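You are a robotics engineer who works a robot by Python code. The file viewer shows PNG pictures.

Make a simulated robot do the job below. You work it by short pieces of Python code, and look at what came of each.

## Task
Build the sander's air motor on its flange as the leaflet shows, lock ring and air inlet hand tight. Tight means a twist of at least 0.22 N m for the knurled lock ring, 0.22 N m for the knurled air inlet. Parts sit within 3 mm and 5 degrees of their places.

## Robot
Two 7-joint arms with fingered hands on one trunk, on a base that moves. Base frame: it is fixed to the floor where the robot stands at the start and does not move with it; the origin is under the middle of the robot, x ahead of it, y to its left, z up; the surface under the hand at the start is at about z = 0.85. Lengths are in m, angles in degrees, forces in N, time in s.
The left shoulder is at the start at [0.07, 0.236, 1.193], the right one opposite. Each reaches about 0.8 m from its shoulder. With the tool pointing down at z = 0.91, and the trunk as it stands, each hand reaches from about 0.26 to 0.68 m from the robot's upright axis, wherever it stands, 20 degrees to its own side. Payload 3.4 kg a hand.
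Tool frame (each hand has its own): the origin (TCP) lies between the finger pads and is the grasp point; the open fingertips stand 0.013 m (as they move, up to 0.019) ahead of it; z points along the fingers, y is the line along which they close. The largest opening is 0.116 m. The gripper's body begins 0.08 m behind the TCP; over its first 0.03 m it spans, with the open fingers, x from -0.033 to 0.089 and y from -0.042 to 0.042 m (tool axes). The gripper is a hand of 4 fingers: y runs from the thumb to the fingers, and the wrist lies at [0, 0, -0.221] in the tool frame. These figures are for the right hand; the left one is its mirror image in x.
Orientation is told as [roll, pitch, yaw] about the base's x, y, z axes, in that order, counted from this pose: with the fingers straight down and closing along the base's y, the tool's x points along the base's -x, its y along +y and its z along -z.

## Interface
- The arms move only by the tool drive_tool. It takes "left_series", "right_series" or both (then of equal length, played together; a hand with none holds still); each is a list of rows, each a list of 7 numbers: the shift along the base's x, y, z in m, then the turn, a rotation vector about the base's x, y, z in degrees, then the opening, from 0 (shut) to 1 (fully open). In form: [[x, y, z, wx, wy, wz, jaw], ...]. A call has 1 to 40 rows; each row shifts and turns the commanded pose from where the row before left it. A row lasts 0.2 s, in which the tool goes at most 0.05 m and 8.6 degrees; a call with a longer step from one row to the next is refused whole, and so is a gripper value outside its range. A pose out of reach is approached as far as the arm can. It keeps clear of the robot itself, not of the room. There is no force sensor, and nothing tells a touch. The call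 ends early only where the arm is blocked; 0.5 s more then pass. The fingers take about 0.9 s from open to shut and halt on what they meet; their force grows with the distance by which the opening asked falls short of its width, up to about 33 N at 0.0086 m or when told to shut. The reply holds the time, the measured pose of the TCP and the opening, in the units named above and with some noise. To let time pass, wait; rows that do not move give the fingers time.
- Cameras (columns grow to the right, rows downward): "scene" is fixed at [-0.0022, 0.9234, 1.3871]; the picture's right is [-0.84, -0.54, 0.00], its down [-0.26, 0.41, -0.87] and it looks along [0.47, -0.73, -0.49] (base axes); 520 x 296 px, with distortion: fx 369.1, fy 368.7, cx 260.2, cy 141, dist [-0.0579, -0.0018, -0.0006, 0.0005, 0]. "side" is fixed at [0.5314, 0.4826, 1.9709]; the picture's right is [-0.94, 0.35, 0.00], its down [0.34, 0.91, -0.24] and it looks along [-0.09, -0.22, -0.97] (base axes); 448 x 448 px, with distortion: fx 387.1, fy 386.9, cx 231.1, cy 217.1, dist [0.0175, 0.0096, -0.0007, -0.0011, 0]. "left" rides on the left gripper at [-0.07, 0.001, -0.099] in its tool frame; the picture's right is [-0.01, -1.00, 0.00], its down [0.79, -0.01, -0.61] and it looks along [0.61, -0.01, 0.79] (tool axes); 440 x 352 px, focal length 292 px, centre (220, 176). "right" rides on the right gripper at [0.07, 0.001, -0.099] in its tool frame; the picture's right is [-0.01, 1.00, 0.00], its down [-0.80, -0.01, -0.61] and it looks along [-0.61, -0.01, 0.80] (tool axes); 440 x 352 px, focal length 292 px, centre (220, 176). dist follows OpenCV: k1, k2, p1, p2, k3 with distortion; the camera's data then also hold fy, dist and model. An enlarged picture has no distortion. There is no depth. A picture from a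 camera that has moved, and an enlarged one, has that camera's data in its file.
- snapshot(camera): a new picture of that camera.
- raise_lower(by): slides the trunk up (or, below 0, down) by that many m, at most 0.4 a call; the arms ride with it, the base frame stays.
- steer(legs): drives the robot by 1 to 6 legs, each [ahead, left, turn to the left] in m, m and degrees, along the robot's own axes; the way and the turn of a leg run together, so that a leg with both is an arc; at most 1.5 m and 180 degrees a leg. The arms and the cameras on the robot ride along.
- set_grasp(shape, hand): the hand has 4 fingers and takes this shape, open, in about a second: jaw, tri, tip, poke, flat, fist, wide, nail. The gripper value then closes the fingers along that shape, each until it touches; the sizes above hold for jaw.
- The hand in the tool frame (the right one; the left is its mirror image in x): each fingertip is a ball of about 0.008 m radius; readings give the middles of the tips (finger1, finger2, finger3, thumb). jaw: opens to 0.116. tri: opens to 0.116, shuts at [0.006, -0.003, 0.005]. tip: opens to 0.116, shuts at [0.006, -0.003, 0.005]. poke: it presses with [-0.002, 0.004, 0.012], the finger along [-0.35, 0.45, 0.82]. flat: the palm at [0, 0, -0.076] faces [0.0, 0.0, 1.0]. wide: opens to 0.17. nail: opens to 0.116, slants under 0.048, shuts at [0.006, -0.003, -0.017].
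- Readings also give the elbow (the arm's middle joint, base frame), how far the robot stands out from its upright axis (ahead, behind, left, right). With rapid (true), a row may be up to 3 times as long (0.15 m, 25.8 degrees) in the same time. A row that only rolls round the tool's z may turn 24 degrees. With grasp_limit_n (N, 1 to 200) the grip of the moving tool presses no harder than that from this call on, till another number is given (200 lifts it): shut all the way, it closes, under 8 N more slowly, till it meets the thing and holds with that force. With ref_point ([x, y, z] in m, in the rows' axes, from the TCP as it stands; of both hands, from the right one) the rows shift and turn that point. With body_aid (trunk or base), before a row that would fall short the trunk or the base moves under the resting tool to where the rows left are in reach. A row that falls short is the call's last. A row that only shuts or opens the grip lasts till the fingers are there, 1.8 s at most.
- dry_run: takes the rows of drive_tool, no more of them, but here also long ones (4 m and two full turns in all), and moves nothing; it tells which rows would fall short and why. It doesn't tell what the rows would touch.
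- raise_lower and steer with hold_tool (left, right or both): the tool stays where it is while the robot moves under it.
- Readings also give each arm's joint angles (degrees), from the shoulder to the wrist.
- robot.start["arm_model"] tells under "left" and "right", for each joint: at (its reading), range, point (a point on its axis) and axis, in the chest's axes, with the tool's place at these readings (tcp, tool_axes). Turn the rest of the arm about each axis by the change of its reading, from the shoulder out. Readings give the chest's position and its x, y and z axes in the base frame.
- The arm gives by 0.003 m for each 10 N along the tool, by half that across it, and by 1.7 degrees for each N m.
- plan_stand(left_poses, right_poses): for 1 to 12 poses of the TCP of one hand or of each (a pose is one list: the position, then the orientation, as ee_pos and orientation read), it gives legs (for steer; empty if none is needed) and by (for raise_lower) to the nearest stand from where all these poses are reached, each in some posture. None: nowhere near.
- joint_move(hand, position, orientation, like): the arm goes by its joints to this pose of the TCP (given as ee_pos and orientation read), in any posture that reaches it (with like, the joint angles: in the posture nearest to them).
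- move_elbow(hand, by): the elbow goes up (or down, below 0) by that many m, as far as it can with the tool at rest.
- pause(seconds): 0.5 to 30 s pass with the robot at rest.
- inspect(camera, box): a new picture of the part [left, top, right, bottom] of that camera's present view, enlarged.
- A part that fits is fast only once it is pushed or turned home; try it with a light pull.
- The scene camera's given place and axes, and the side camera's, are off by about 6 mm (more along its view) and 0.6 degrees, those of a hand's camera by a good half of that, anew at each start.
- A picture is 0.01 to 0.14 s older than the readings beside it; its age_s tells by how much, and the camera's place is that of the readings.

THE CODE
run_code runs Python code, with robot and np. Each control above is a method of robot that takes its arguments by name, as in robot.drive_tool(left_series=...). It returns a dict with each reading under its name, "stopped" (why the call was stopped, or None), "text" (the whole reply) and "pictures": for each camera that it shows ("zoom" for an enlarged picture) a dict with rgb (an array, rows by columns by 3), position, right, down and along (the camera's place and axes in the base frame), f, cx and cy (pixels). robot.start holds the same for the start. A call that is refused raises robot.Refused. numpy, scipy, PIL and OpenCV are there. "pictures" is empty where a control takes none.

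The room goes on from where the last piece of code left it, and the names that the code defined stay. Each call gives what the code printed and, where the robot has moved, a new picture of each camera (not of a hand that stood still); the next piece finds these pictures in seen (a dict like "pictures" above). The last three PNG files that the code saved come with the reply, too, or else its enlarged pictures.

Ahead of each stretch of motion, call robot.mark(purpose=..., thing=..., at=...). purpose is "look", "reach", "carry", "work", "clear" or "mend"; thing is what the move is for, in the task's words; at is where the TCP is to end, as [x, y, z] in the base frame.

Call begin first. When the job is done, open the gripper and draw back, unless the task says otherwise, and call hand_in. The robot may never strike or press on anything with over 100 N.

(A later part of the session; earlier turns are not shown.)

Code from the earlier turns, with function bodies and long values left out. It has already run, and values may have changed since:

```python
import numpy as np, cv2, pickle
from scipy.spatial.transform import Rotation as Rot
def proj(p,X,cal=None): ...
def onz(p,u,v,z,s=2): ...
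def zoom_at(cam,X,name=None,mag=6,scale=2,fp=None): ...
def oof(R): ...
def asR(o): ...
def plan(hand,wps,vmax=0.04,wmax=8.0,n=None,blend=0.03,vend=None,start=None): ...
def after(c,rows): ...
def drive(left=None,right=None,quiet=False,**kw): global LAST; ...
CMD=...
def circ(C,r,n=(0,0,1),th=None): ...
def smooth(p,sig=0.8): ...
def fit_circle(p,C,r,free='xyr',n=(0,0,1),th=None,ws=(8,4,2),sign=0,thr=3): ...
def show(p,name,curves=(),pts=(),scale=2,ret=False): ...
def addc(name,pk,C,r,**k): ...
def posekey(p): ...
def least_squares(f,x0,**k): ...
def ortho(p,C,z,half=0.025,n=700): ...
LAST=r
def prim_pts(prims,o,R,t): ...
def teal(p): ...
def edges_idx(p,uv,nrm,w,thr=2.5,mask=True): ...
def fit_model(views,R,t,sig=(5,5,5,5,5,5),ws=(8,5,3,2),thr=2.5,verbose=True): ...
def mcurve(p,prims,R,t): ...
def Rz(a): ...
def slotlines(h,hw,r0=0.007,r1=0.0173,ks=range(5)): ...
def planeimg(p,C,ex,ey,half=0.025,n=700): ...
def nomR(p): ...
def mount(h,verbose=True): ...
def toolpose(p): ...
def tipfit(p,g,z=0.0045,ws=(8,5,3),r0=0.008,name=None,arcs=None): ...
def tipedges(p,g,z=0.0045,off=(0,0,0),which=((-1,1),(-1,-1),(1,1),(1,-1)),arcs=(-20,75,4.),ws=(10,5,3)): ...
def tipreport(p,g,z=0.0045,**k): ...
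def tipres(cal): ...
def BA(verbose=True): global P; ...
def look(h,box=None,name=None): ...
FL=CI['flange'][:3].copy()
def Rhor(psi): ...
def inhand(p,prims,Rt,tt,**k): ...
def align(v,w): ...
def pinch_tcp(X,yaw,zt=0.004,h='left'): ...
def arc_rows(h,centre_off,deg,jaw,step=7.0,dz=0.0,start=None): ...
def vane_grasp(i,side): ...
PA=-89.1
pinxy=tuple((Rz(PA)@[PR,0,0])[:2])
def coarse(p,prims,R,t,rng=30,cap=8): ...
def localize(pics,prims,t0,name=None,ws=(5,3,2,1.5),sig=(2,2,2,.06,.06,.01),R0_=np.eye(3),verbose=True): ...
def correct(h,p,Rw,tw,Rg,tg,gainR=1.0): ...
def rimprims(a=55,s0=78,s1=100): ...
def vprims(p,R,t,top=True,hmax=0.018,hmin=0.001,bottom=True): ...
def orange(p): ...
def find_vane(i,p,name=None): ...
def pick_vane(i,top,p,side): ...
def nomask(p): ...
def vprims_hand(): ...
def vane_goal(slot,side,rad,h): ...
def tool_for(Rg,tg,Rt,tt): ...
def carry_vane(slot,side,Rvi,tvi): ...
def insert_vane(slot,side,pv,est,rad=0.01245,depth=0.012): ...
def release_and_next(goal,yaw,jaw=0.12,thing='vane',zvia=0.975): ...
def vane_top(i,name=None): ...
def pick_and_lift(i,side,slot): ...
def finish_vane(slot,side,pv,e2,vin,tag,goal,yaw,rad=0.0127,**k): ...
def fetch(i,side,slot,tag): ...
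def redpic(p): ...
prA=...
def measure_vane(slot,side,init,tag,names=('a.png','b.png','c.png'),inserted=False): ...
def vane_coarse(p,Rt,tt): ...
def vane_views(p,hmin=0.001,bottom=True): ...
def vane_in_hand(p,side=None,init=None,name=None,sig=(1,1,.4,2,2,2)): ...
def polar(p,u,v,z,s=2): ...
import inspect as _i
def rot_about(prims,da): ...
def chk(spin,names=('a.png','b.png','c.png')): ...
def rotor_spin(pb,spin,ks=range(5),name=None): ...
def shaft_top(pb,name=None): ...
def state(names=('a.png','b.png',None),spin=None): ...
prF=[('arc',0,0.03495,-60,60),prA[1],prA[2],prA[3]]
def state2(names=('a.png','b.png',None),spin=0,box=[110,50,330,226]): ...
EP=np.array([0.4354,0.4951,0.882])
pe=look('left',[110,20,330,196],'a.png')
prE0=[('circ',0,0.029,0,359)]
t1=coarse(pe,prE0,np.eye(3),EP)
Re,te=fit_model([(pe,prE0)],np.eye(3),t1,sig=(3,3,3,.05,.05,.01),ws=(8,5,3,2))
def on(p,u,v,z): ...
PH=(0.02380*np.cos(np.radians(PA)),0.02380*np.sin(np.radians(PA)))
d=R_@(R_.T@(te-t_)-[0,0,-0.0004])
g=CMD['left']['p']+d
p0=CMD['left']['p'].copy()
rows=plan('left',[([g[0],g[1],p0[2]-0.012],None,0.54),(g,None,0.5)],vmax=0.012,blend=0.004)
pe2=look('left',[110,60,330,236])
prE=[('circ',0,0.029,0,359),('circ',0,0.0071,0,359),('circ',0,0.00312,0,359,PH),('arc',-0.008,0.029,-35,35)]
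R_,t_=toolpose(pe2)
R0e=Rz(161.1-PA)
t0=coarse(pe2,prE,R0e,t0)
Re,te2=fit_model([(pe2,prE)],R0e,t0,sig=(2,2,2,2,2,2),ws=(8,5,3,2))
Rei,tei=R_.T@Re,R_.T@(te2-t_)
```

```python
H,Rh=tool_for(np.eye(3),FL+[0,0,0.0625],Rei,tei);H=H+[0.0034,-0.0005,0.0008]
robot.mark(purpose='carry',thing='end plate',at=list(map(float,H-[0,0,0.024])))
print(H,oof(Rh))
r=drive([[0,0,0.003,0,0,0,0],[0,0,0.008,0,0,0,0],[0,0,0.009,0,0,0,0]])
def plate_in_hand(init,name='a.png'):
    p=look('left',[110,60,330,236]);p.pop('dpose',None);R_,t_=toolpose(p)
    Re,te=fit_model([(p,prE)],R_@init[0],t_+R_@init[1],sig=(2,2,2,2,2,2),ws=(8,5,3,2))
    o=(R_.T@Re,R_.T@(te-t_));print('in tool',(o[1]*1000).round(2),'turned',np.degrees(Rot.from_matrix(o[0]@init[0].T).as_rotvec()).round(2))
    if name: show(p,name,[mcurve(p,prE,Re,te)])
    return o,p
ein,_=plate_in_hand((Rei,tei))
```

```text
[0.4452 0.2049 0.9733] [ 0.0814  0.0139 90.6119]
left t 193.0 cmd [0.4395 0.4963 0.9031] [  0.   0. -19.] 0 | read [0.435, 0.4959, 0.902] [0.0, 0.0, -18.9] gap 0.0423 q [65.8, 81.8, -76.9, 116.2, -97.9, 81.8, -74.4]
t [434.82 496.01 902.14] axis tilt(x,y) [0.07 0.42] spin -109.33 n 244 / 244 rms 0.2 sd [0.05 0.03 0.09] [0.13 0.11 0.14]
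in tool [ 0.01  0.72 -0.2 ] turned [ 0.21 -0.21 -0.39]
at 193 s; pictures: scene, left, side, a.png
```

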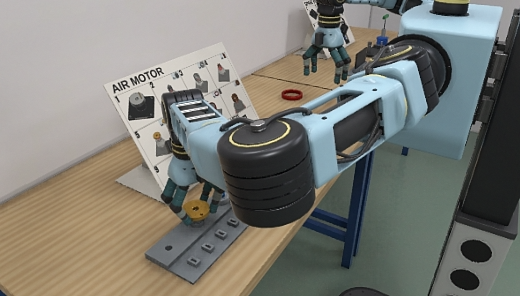

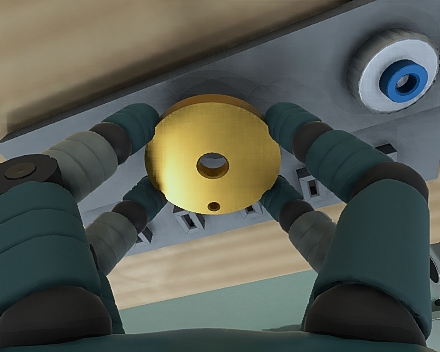

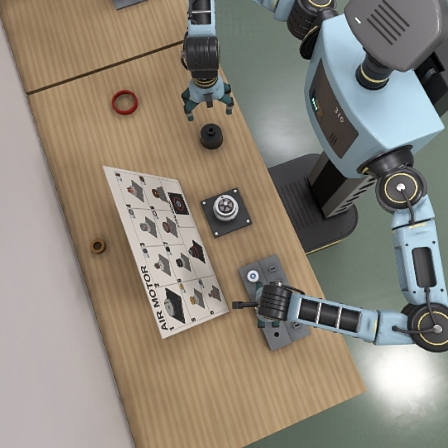

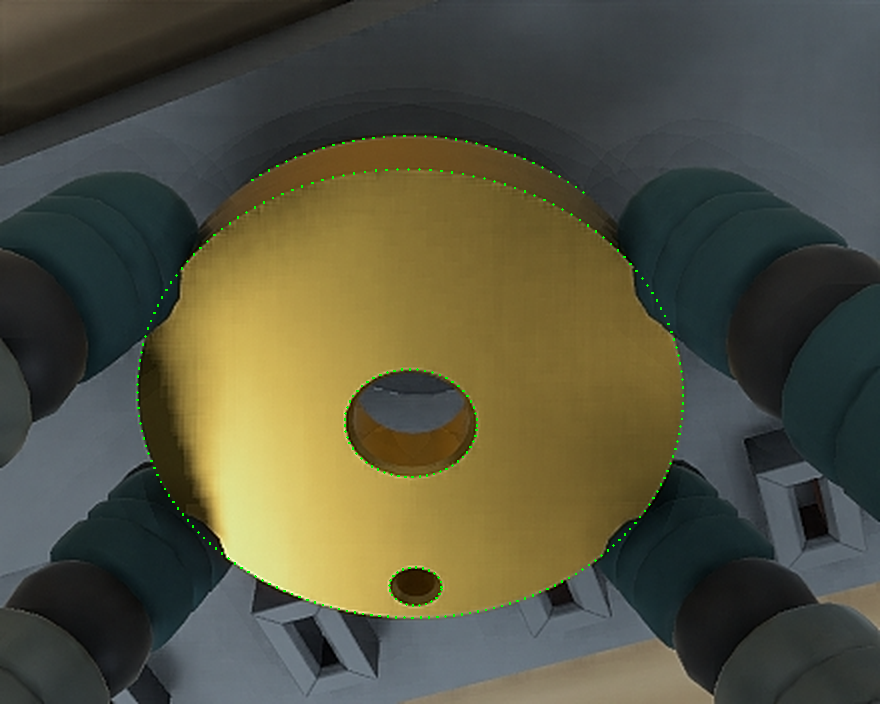

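```python
H,Rh=tool_for(np.eye(3),FL+[0,0,0.0625],*ein);H=H+[0.0034,-0.0005,0.0008]
p0=CMD['left']['p'].copy();v1=p0+0.35*(H-p0);v1[2]=0.975
rows=plan('left',[(v1,20,0),([H[0],H[1]+0.01,0.992],Rh,0),(H,Rh,0)],vmax=0.03,wmax=7.5,blend=0.012)
t=robot.dry_run(left_series=rows)['text'].split('\n')[0];print(len(rows),t)
if t.startswith('every'):
    r=drive(rows)
    ein,pe3=plate_in_hand(ein,None)
    pb=look('left',[120,20,320,180],'a.png');pr=zoom_at('right',FL+[0,0,0.045],'b.png',mag=5)
```

```text
18 every row is in reach
left t 198.0 cmd [0.4454 0.2049 0.9731] [ 0.29  0.23 90.22] 0.0 | read [0.4425, 0.2037, 0.9718] [0.5, 0.2, 89.9] gap 0.042 q [78.1, 31.1, -77.4, 110.8, -97.0, 99.4, 77.9]
t [441.26 202.46 971.11] axis tilt(x,y) [0.52 0.53] spin -0.2 n 198 / 206 rms 0.18 sd [0.02 0.05 0.09] [0.12 0.15 0.15]
in tool [-0.13  0.53 -0.05] turned [-0.29  0.51 -0.12]
at 198 s; pictures: scene, left, side, a.png, b.png
```

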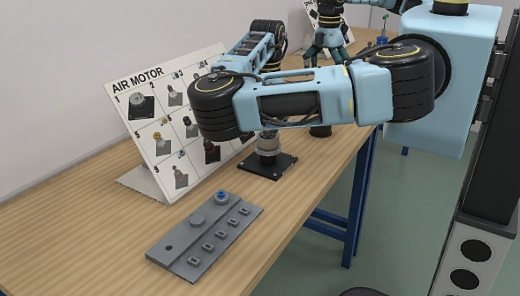

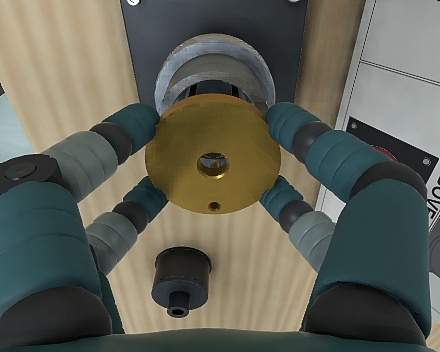

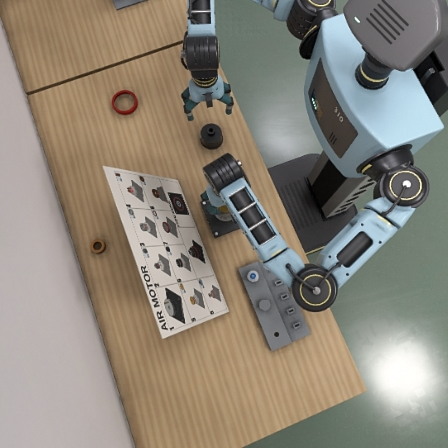

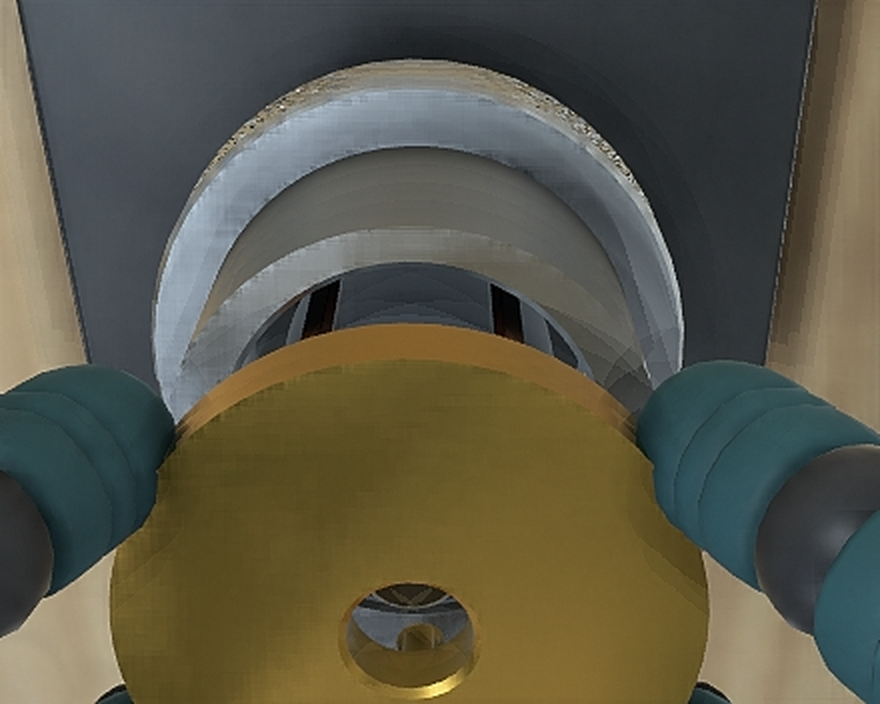

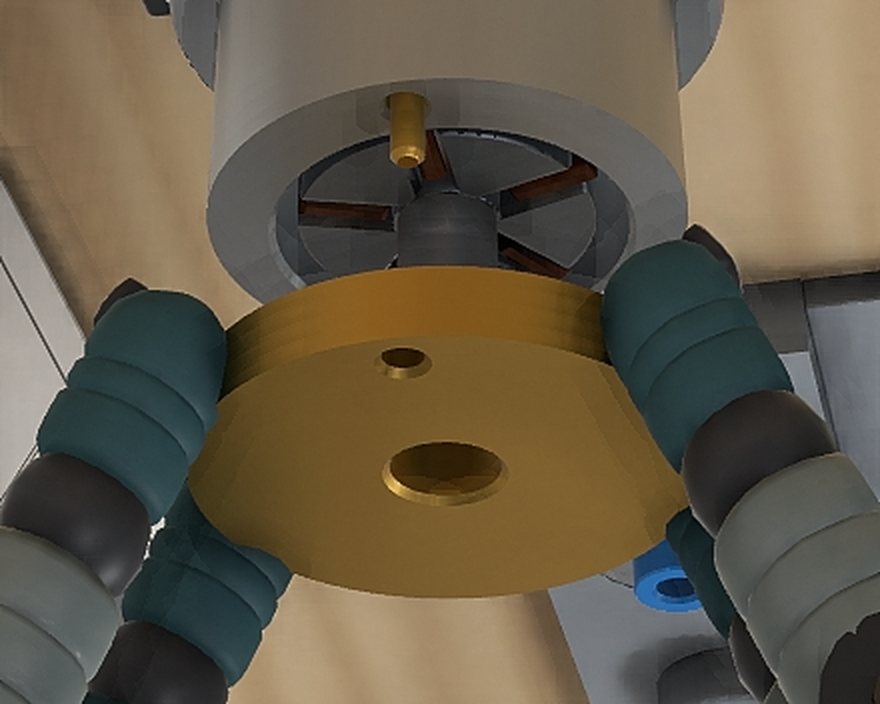

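```python
prA2=prA[:5]+[('arc',0.03,0.029,-55,55),('arc',0.03,0.0223,-40,40,prA[6][5])]
prW2=[('arc',0.03,0.029,-110,110),('sil',0.029,0.012,0.028,1),('sil',0.029,0.012,0.028,-1),('arc',-0.0005,0.03545,60,100),('arc',-0.0005,0.03545,-100,-60),('circ',0.03,0.00312,0,359,pinxy)]
def plate_rel(ein,pra=prA2,prw=prW2,names=('a.png','b.png'),t0=None):
    pb=look('left',[100,20,340,212]);pr=zoom_at('right',FL+[0,0,0.04],mag=5)
    localize([pb],pra,FL,verbose=False,ws=(8,5,3,2,1.5));localize([pr],prw,FL,verbose=False,sig=(2,2,2,.02,.02,.01))
    R_,t_=toolpose(pb);R,t=R_@ein[0],t_+R_@ein[1]
    print('cmd-actual',((CMD['left']['p']-t_)*1000).round(2),'plate by in-hand',((t-FL)*1000).round(2),np.degrees(Rot.from_matrix(R).as_rotvec()).round(2))
    R2,t2=fit_model([(pb,prE),(pr,prE)],R,t,sig=(1,1,1,1,1,1),ws=(6,4,2,1.5),verbose=False)
    print('joint',((t2-FL)*1000).round(2),np.degrees(Rot.from_matrix(R2).as_rotvec()).round(2))
    show(pb,names[0],[mcurve(pb,pra,np.eye(3),FL),mcurve(pb,prE,R2,t2)]);show(pr,names[1],[mcurve(pr,prw,np.eye(3),FL),mcurve(pr,prE,R2,t2)])
    return pb,R2,t2
pb,R2,t2=plate_rel(ein)
```

```text
cmd-actual [3.22 1.57 4.34] plate by in-hand [ 0.38 -1.92 58.81] [-0.56  0.51 -0.2 ]
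joint [ 0.36 -1.91 58.84] [-0.49  0.49 -0.14]
at 198 s; pictures: a.png, b.png
```

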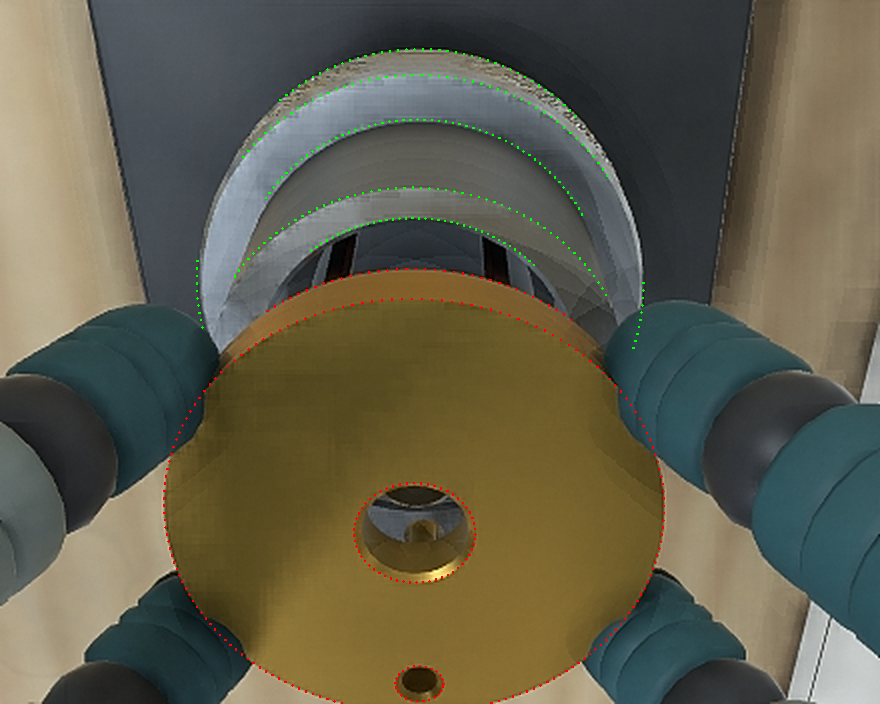

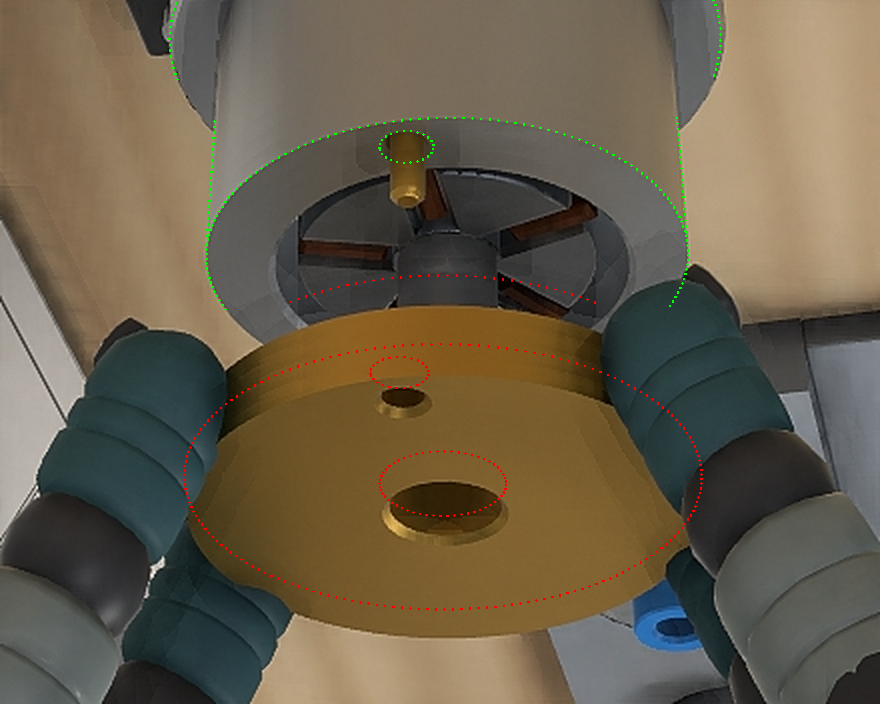

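```python
def two_view(pb,pr,prims_l,prims_r,R,t,srange=0.006,verbose=True):
    """held part known in the left picture up to a shift along the line of sight to the flange; settle that by the right picture"""
    o=np.array(pb['position']);ray=FL+[0,0,0.01]-o;ray/=np.linalg.norm(ray)
    t1=coarse(pr,prims_r,R,t,rng=45)
    Rr,tr=fit_model([(pr,prims_r)],R,t1,sig=(3,3,3,.3,.3,.3),ws=(6,4,2,1.5),verbose=False)
    o2=np.array(pr['position']);r2=tr-o2;r2/=np.linalg.norm(r2)
    A=np.c_[ray,-r2];s=np.linalg.lstsq(A,tr-t,rcond=None)[0]
    tl=t+ray*s[0];tq=tr+r2*s[1]
    if verbose: print('left',((t-FL)*1000).round(2),'right',((tr-FL)*1000).round(2),'shifts',(s*1000).round(2),'->',((tl-FL)*1000).round(2),((tq-FL)*1000).round(2),'rot right',np.degrees(Rot.from_matrix(Rr).as_rotvec()).round(2))
    return (tl+tq)/2,ray*s[0],Rr,tr
pr=zoom_at('right',FL+[0,0,0.04],mag=5);localize([pr],prW2,FL,verbose=True,sig=(2,2,2,.02,.02,.01))
tt,sh,Rr,tr=two_view(pb,pr,prE,prE,R2,t2)
show(pr,'b.png',[mcurve(pr,prW2,np.eye(3),FL),mcurve(pr,prE,R2,tt)])
```

```text
t [439.65 203.77 909.47] axis tilt(x,y) [0. 0.] spin 0.0 n 159 / 171 rms 0.24 sd [0.05 0.23 0.17] [0.02 0.02 0.01]
  dpose [1.65 1.59 0.52] [ 0. -0. -0.]
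left [ 0.36 -1.91 58.84] right [ 0.28 -0.99 61.82] shifts [-3.07  0.39] -> [ 0.4  -0.66 61.64] [ 0.34 -0.65 61.63] rot right [-0.49  0.57 -0.23]
at 198 s; pictures: b.png
```

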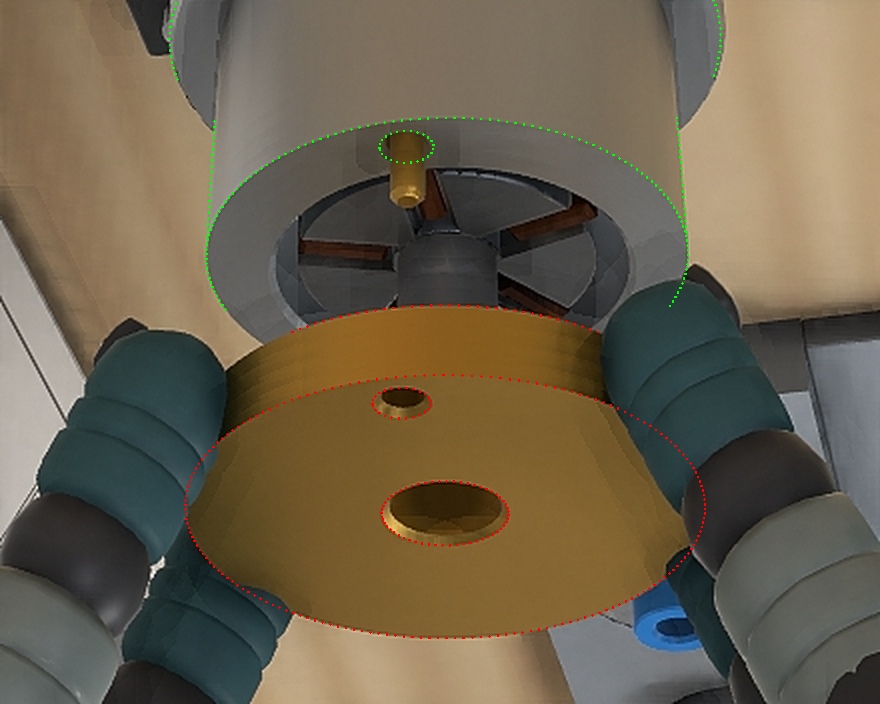

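```python
Q=Rot.from_rotvec(np.radians([0.45,-0.5,0.2])).as_matrix()
pn=CMD['left']['p']+[-0.00015,0.0009,-0.002];Rn=Q@CMD['left']['R']
rows=plan('left',[(pn,Rn,0)],n=2);c=after(CMD['left'],rows)
rows+=plan('left',[(pn+[0,0,-0.0135],Rn,0)],start=c,vmax=0.004)
r=drive(rows)
ein2,_=plate_in_hand(ein,None)
def plate_rel2(ein,pra,prw,names=('a.png','b.png')):
    pb=look('left',[100,20,340,212]);pr=zoom_at('right',FL+[0,0,0.04],mag=5)
    localize([pb],pra,FL,verbose=False,ws=(8,5,3,2,1.5));localize([pr],prw,FL,verbose=False,sig=(2,2,2,.02,.02,.01))
    R_,t_=toolpose(pb);R,t=R_@ein[0],t_+R_@ein[1]
    tt,sh,Rr,tr=two_view(pb,pr,prE,prE,R,t)
    show(pb,names[0],[mcurve(pb,pra,np.eye(3),FL),mcurve(pb,prE,R,t)]);show(pr,names[1],[mcurve(pr,prw,np.eye(3),FL),mcurve(pr,prE,Rr,tt)])
    return pb,R,tt
prA3=prA[:2]+[prA[4],('arc',0.03,0.029,-35,35)]
prW3=[('arc',0.03,0.029,-60,60)]+prW2[1:5]
pb,R2,tt=plate_rel2(ein2,prA3,prW3)
```

```text
left t 200.3 cmd [0.4453 0.2058 0.9576] [-0.21 -0.22 90.42] 0.0 | read [0.4401, 0.2034, 0.9561] [0.1, -0.2, 90.3] gap 0.042 q [76.8, 31.4, -78.7, 111.3, -99.1, 98.1, 78.6]
t [439.65 203.73 957.77] axis tilt(x,y) [0.17 0.04] spin 0.22 n 216 / 224 rms 0.2 sd [0.02 0.05 0.09] [0.11 0.15 0.16]
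in tool [-0.16  0.43 -0.15] turned [-0.02 -0.23  0.04]
left [-0.52 -0.9  44.84] right [-0.74 -0.3  47.24] shifts [-2.38  0.56] -> [-0.54  0.17 46.97] [-0.65  0.18 46.96] rot right [-0.02  0.2   0.21]
at 200 s; pictures: scene, left, side, a.png, b.png
```

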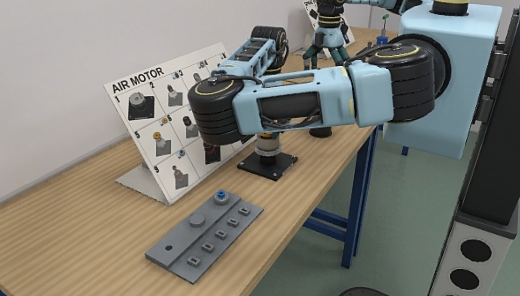

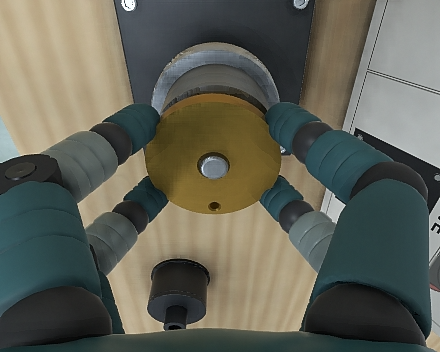

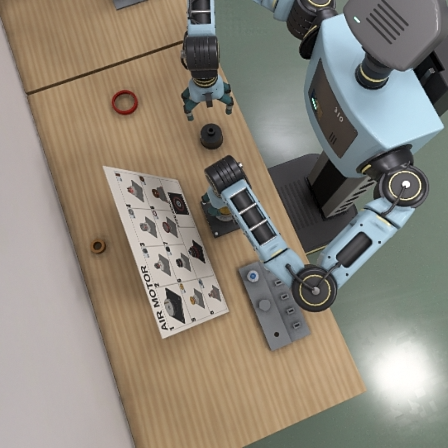

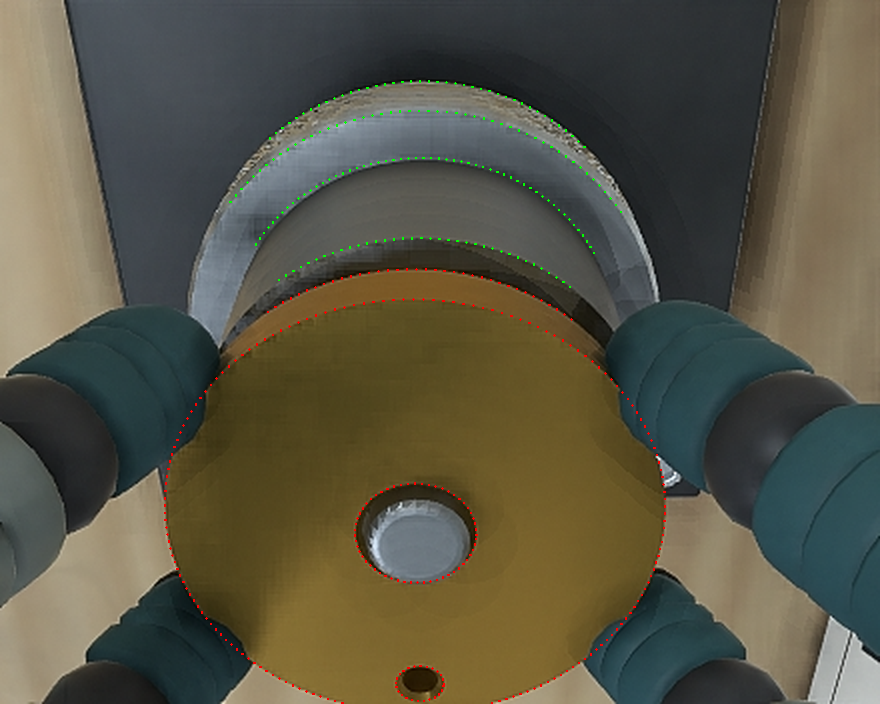

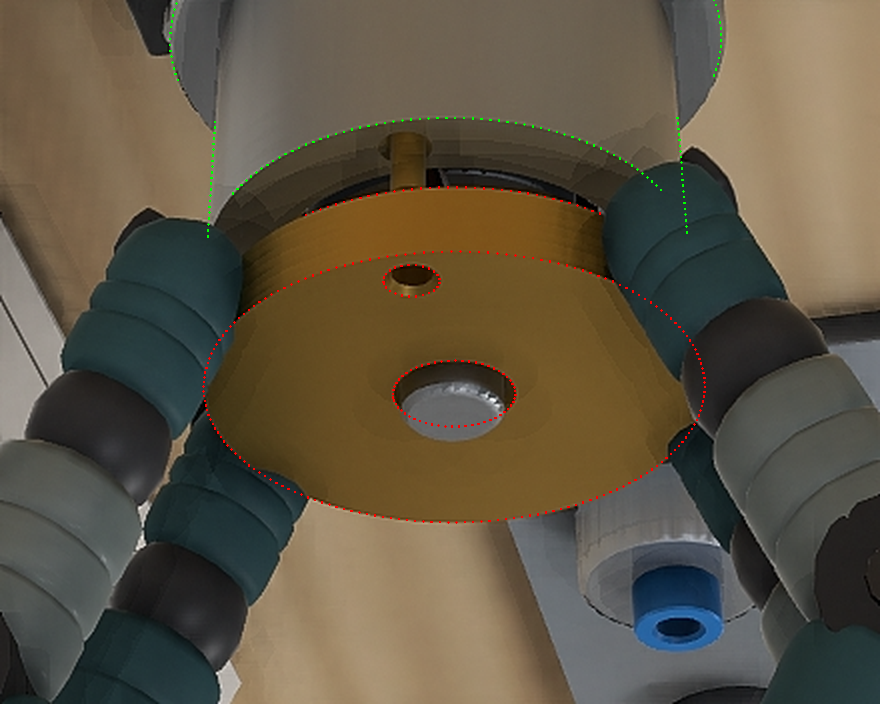

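```python
pn=CMD['left']['p']+[0.0007,0,-0.001]
rows=plan('left',[(pn,None,0)],n=1);c=after(CMD['left'],rows)
rows+=plan('left',[(pn+[0,0,-0.0074],None,0)],start=c,vmax=0.003)
r=drive(rows)
ein3,_=plate_in_hand(ein2,None)
pb,R2,tt=plate_rel2(ein3,prA3[:3],[('sil',0.029,0.008,0.02,1),('sil',0.029,0.008,0.02,-1)]+prW2[3:5]+[('arc',0.03,0.029,-35,35)])
```

```text
left t 201.9 cmd [0.446  0.2058 0.9492] [-0.21 -0.22 90.42] 0.0 | read [0.4411, 0.2042, 0.9471] [0.1, -0.1, 90.3] gap 0.042 q [76.0, 31.5, -79.5, 111.1, -100.1, 97.2, 78.2]
t [439.95 203.92 947.93] axis tilt(x,y) [0.06 0.12] spin 0.3 n 199 / 206 rms 0.2 sd [0.02 0.05 0.09] [0.12 0.15 0.15]
in tool [-0.11  0.47 -0.07] turned [ 0.02  0.05 -0.02]
left [ 0.   -0.9  35.04] right [-0.06  0.7  38.1 ] shifts [-3.45  0.05] -> [-0.02  0.73 38.07] [-0.05  0.74 38.07] rot right [0.11 0.18 0.34]
at 202 s; pictures: scene, left, side, a.png, b.png
```

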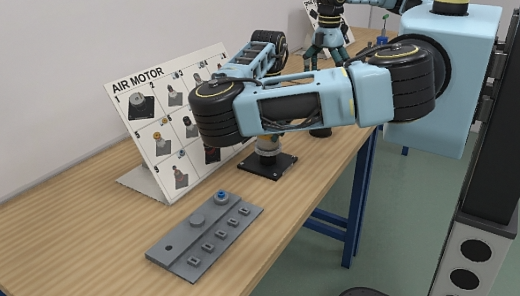

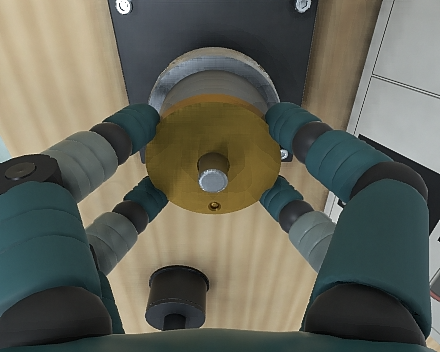

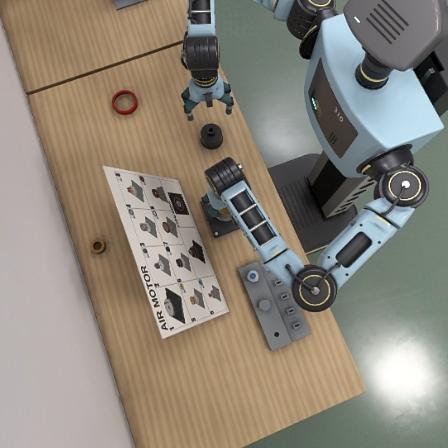

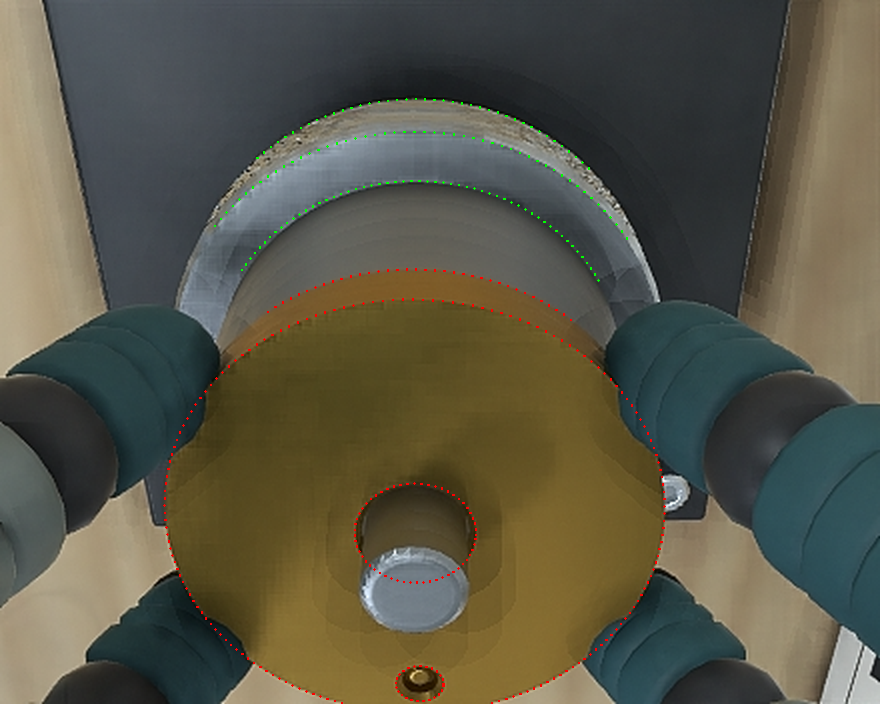

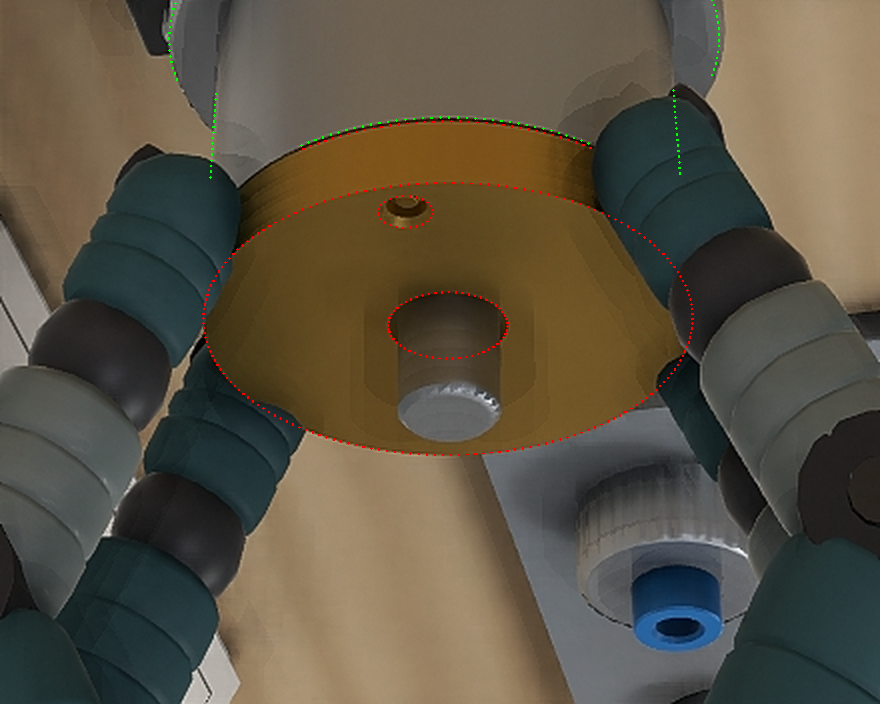

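```python
robot.mark(purpose='clear',thing='end plate',at=[0.444,0.43,1.03])
r=drive([[0,-0.0002,0,0,0,0,0.5]])
HS=np.array([0.3982,-0.0348,0.9124])
ph=zoom_at('right',HS-[0,0,0.03],'a.png',mag=3.2)
pr=zoom_at('right',FL+[0,0,0.04],'b.png',mag=5)
ps=zoom_at('scene',HS-[0,0,0.03],'c.png')
```

```text
left t 202.9 cmd [0.446  0.2056 0.9492] [-0.21 -0.22 90.42] 0.5 | read [0.4416, 0.2046, 0.9468] [0.1, -0.1, 90.3] gap 0.0583 q [76.0, 31.6, -79.5, 110.9, -100.2, 97.2, 78.1]
at 203 s; pictures: scene, left, side, a.png, b.png, c.png
```

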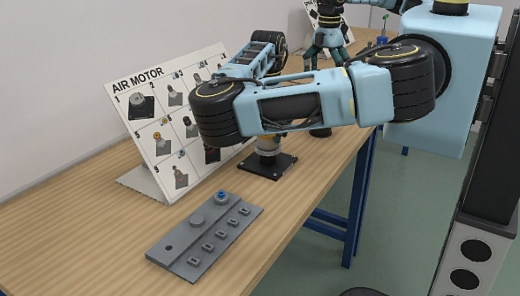

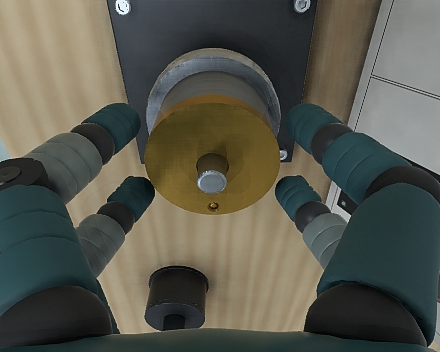

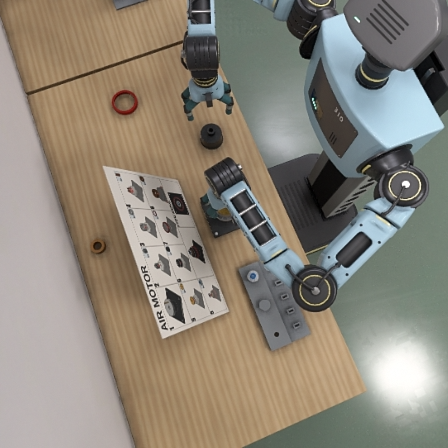

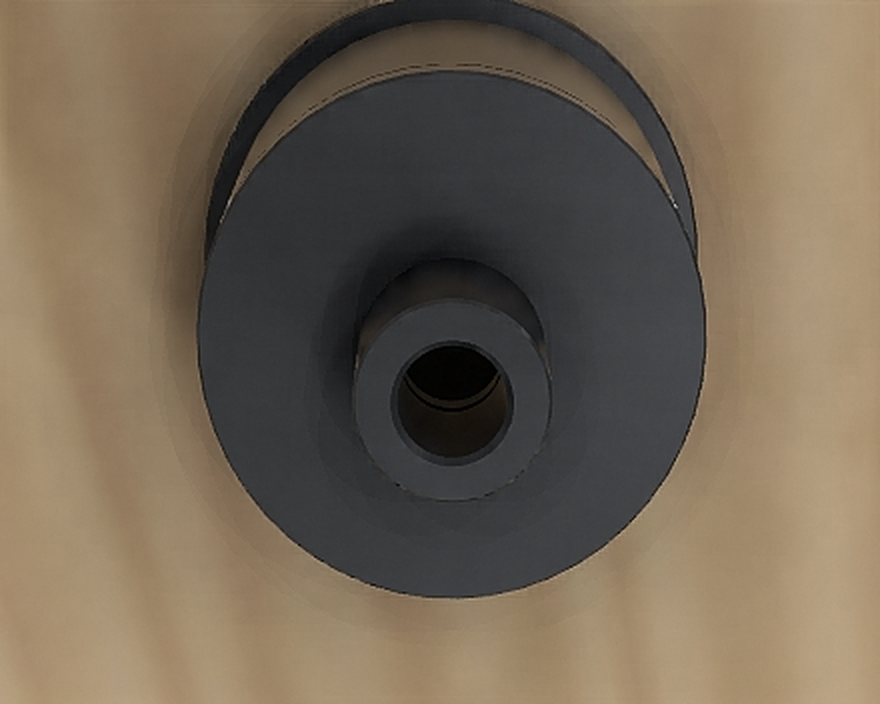

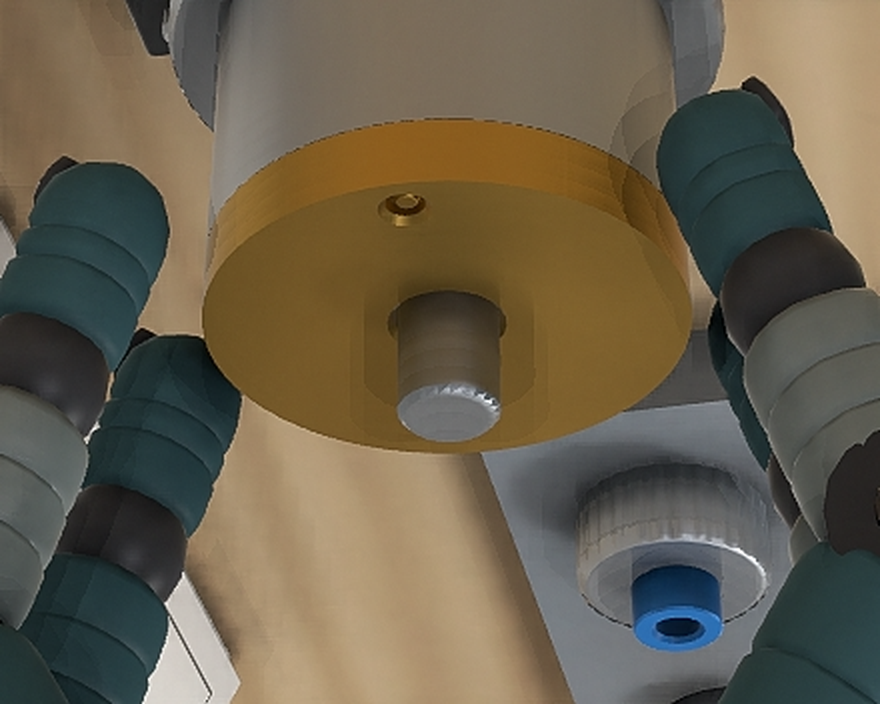

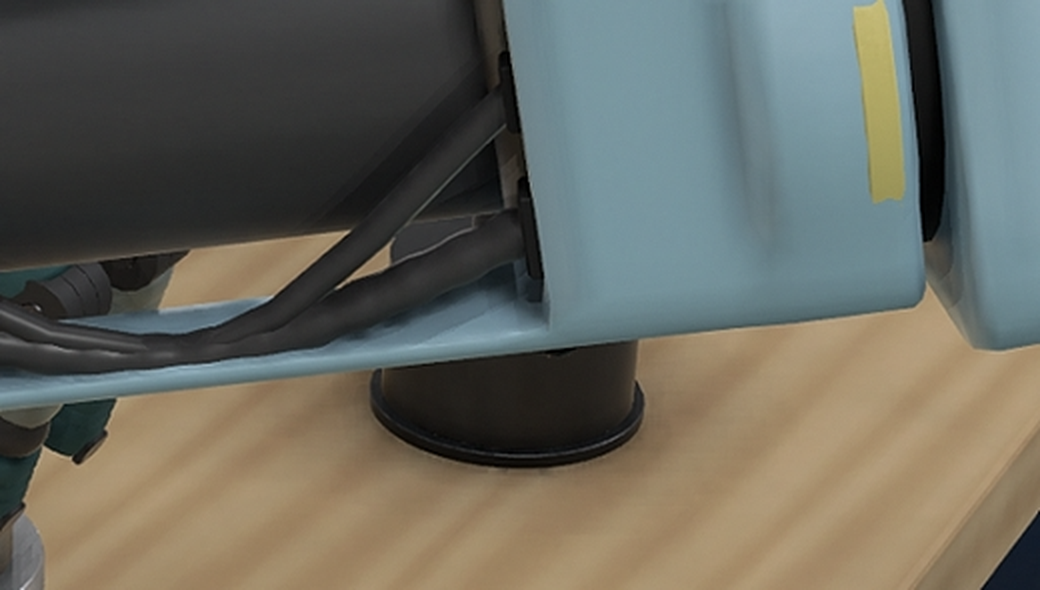

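```python
phl=look('left',[135,255,225,327],'a.png')
ph=look('right',[150,0,300,120],'b.png')
pb=look('left',[100,20,340,212]);dL=localize([pb],prF+[('circ',0.038,0.029,0,359)],FL,'c.png',ws=(8,5,3,2,1.5))
pr=zoom_at('right',FL+[0,0,0.04],mag=5);dR=localize([pr],prW2[1:5]+[('circ',0.038,0.029,0,359)],FL,sig=(2,2,2,.02,.02,.01))
```

```text
t [440.14 204.23 909.73] axis tilt(x,y) [-0.   -0.05] spin -0.0 n 221 / 242 rms 0.25 sd [0.03 0.04 0.06] [0.04 0.05 0.01]
  dpose [1.17 1.25 0.21] [-0.05  0.   -0.  ]
t [439.69 203.88 909.5 ] axis tilt(x,y) [0. 0.] spin -0.0 n 188 / 192 rms 0.19 sd [0.05 0.2  0.12] [0.02 0.02 0.01]
  dpose [1.61 1.47 0.49] [ 0. -0. -0.]
at 203 s; pictures: a.png, b.png, c.png
```

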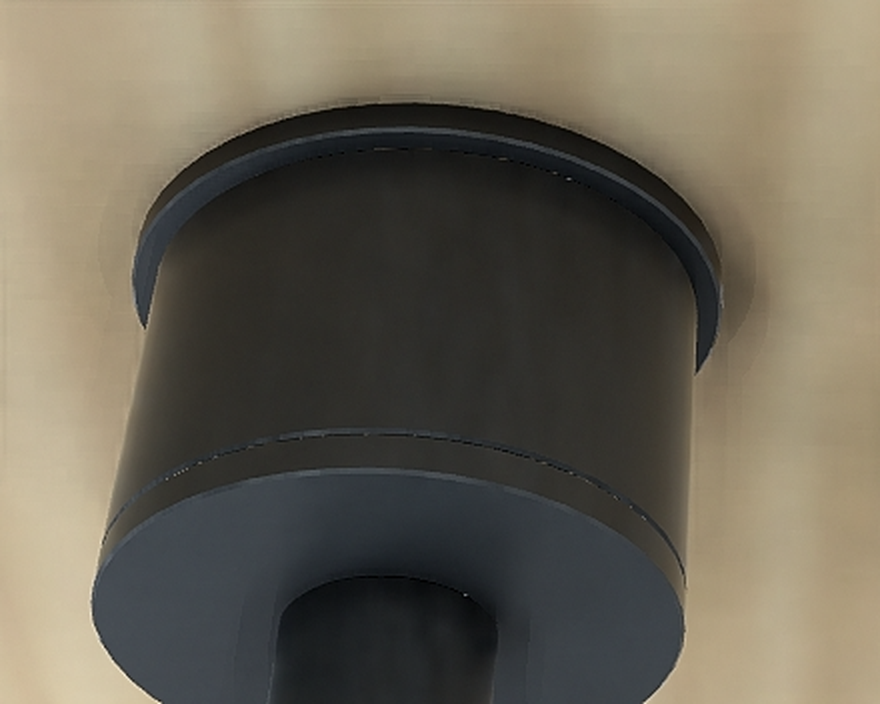

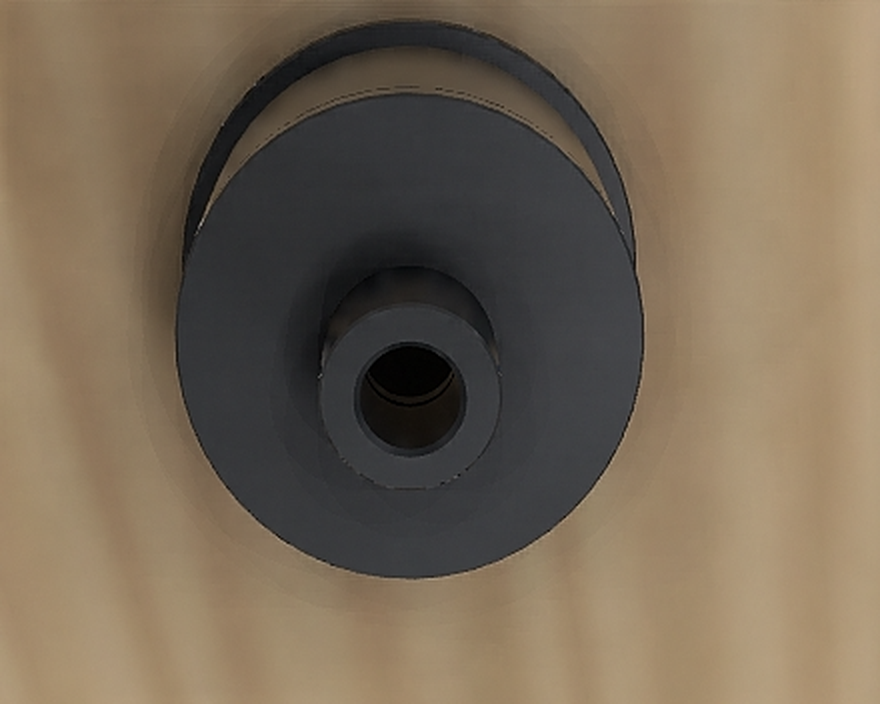

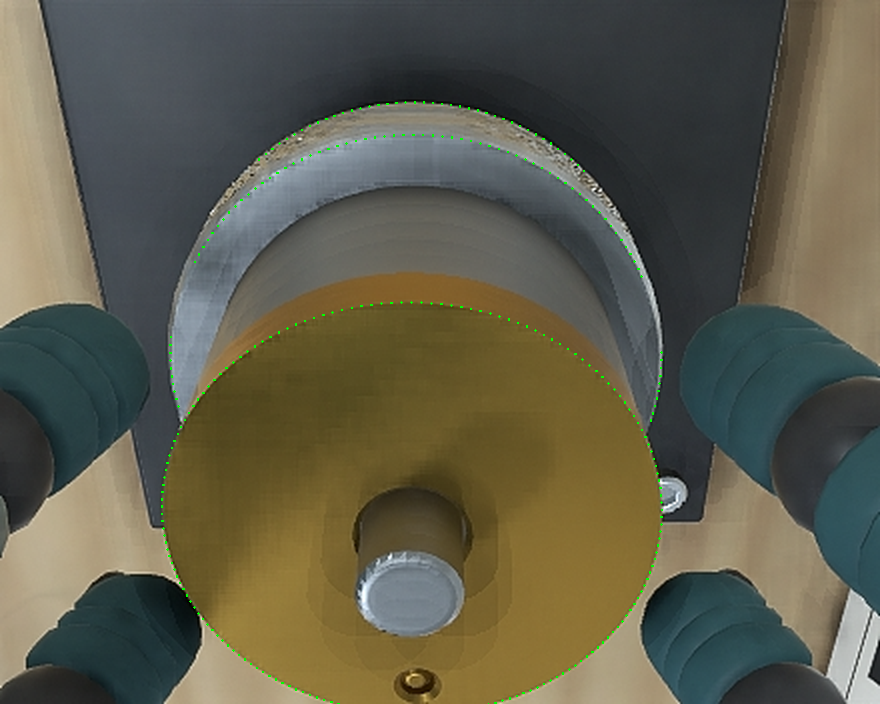

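```python
from scipy.optimize import least_squares
phl['dpose']=dL;ph['dpose']=dR
ZT=0.8495
def fit_dims(pts,x0,names,z0,free_off=True):
    """pts: (pic,u,v,r_name,h_name or None); each picture gets its own centre"""
    pics=[];[pics.append(p[0]) for p in pts if not any(p[0] is q for q in pics)]
    def un(x): return dict(zip(names,x[:len(names)])),x[len(names):].reshape(-1,2)
    def f(x):
        D,C=un(x);res=[]
        for p,u,v,rn,hn in pts:
            i=[p is q for q in pics].index(True);X=onz(p,u,v,z0+(D[hn] if hn else 0)/1000)
            res.append(np.hypot(*(X[:2]*1000-C[i]))-D[rn])
        return np.array(res)
    s=least_squares(f,np.r_[x0[:len(names)],np.tile(x0[len(names):],len(pics))]);D,C=un(s.x)
    print({k:round(v,2) for k,v in D.items()},C.round(2),'rms',np.sqrt(np.mean(s.fun**2)).round(2));return D,C
pts=[(phl,420,102,'RL',None),(phl,250,131,'RL',None),(phl,600,141,'RL',None),(phl,133,280,'RL','TL'),(phl,722,305,'RL','TL'),(phl,420,128,'RL','TL'),
(phl,420,149,'RB','TL'),(phl,570,179,'RB','TL'),(phl,375,468,'RB','HB'),(phl,92,605,'RB','HB'),(phl,685,630,'RB','HB'),(phl,160,703,'RB','HB'),(phl,645,703,'RB','HB'),(phl,380,576,'RN','HB'),(phl,281,615,'RN','HB'),(phl,498,630,'RN','HB'),
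(ph,410,93,'RB','HB'),(ph,176,335,'RB','HB'),(ph,644,335,'RB','HB'),(ph,412,578,'RB','HB'),(ph,410,266,'RN','HB'),
(ph,410,303,'RN','HN'),(ph,319,397,'RN','HN'),(ph,502,397,'RN','HN'),(ph,411,490,'RN','HN'),(ph,354,398,'RI','HN'),(ph,467,398,'RI','HN'),(ph,410,341,'RI','HN'),(ph,411,457,'RI','HN'),(ph,410,20,'RL','TL'),(ph,410,46,'RB','TL')]
D,C=fit_dims(pts,[35.5,3,33,45,12,63,7.5,398,-35],['RL','TL','RB','HB','RN','HN','RI'],ZT)
```

```text
{'RL': np.float64(35.78), 'TL': np.float64(3.76), 'RB': np.float64(32.52), 'HB': np.float64(42.81), 'RN': np.float64(11.84), 'HN': np.float64(61.91), 'RI': np.float64(7.39)} [[398.63 -37.4 ]
 [397.95 -34.99]] rms 0.23
at 203 s; pictures: none, as the robot has not moved
```

```python
HC=np.array([0.39795,-0.0350,ZT])
R_,t_=toolpose(ph);offR=CMD['right']['p']-t_;print('right cmd-actual',(offR*1000).round(2),oof(R_))
gR=HC+[0,0,0.031+0.004]+offR
gL=np.array([0.444,0.43,1.03])
pL=CMD['left']['p'].copy()
robot.mark(purpose='reach',thing='housing',at=list(map(float,gR)))
rl=plan('left',[(pL+[0,0,0.045],None,0.55),(gL,90,0.75)],n=11,blend=0.015)
rr=plan('right',[([gR[0],gR[1],0.95],86,0.64),(gR,88,0.62)],n=11)
print(np.round(rl,3)[:4]);
t=robot.dry_run(left_series=rl,right_series=rr)['text'].split('\n')[0];print(t)
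if t.startswith('every'):
    r=drive(rl,rr)
    ph2=look('right',[90,20,350,228],'a.png');pl=zoom_at('left',FL+[0,0,0.04],'b.png',mag=4)
```

```text
right cmd-actual [ 1.33  1.4  -0.76] [ 0.0255 -0.0161 80.0223]
[[ 0.     0.     0.007 -0.     0.     0.     0.508]
 [ 0.     0.     0.022 -0.     0.     0.     0.533]
 [-0.     0.019  0.018 -0.018  0.018 -0.036  0.567]
 [-0.     0.029  0.005 -0.029  0.028 -0.055  0.593]]
every row is in reach
left t 206.3 cmd [0.444 0.43  1.03 ] [-0.  0. 90.] 0.75 | read [0.4378, 0.4283, 1.0284] [0.0, 0.1, 89.9] gap 0.0862 q [79.1, 72.3, -67.4, 119.8, -86.7, 102.2, 47.1]
right t 206.3 cmd [ 0.3993 -0.0336  0.8837] [ 0.  0. 88.] 0.62 | read [0.3966, -0.0354, 0.8852] [0.2, 0.0, 88.1] gap 0.0732 q [82.7, 56.3, -100.0, 127.1, 77.0, -79.8, -105.9]
at 206 s; pictures: scene, right, left, side, a.png, b.png
```

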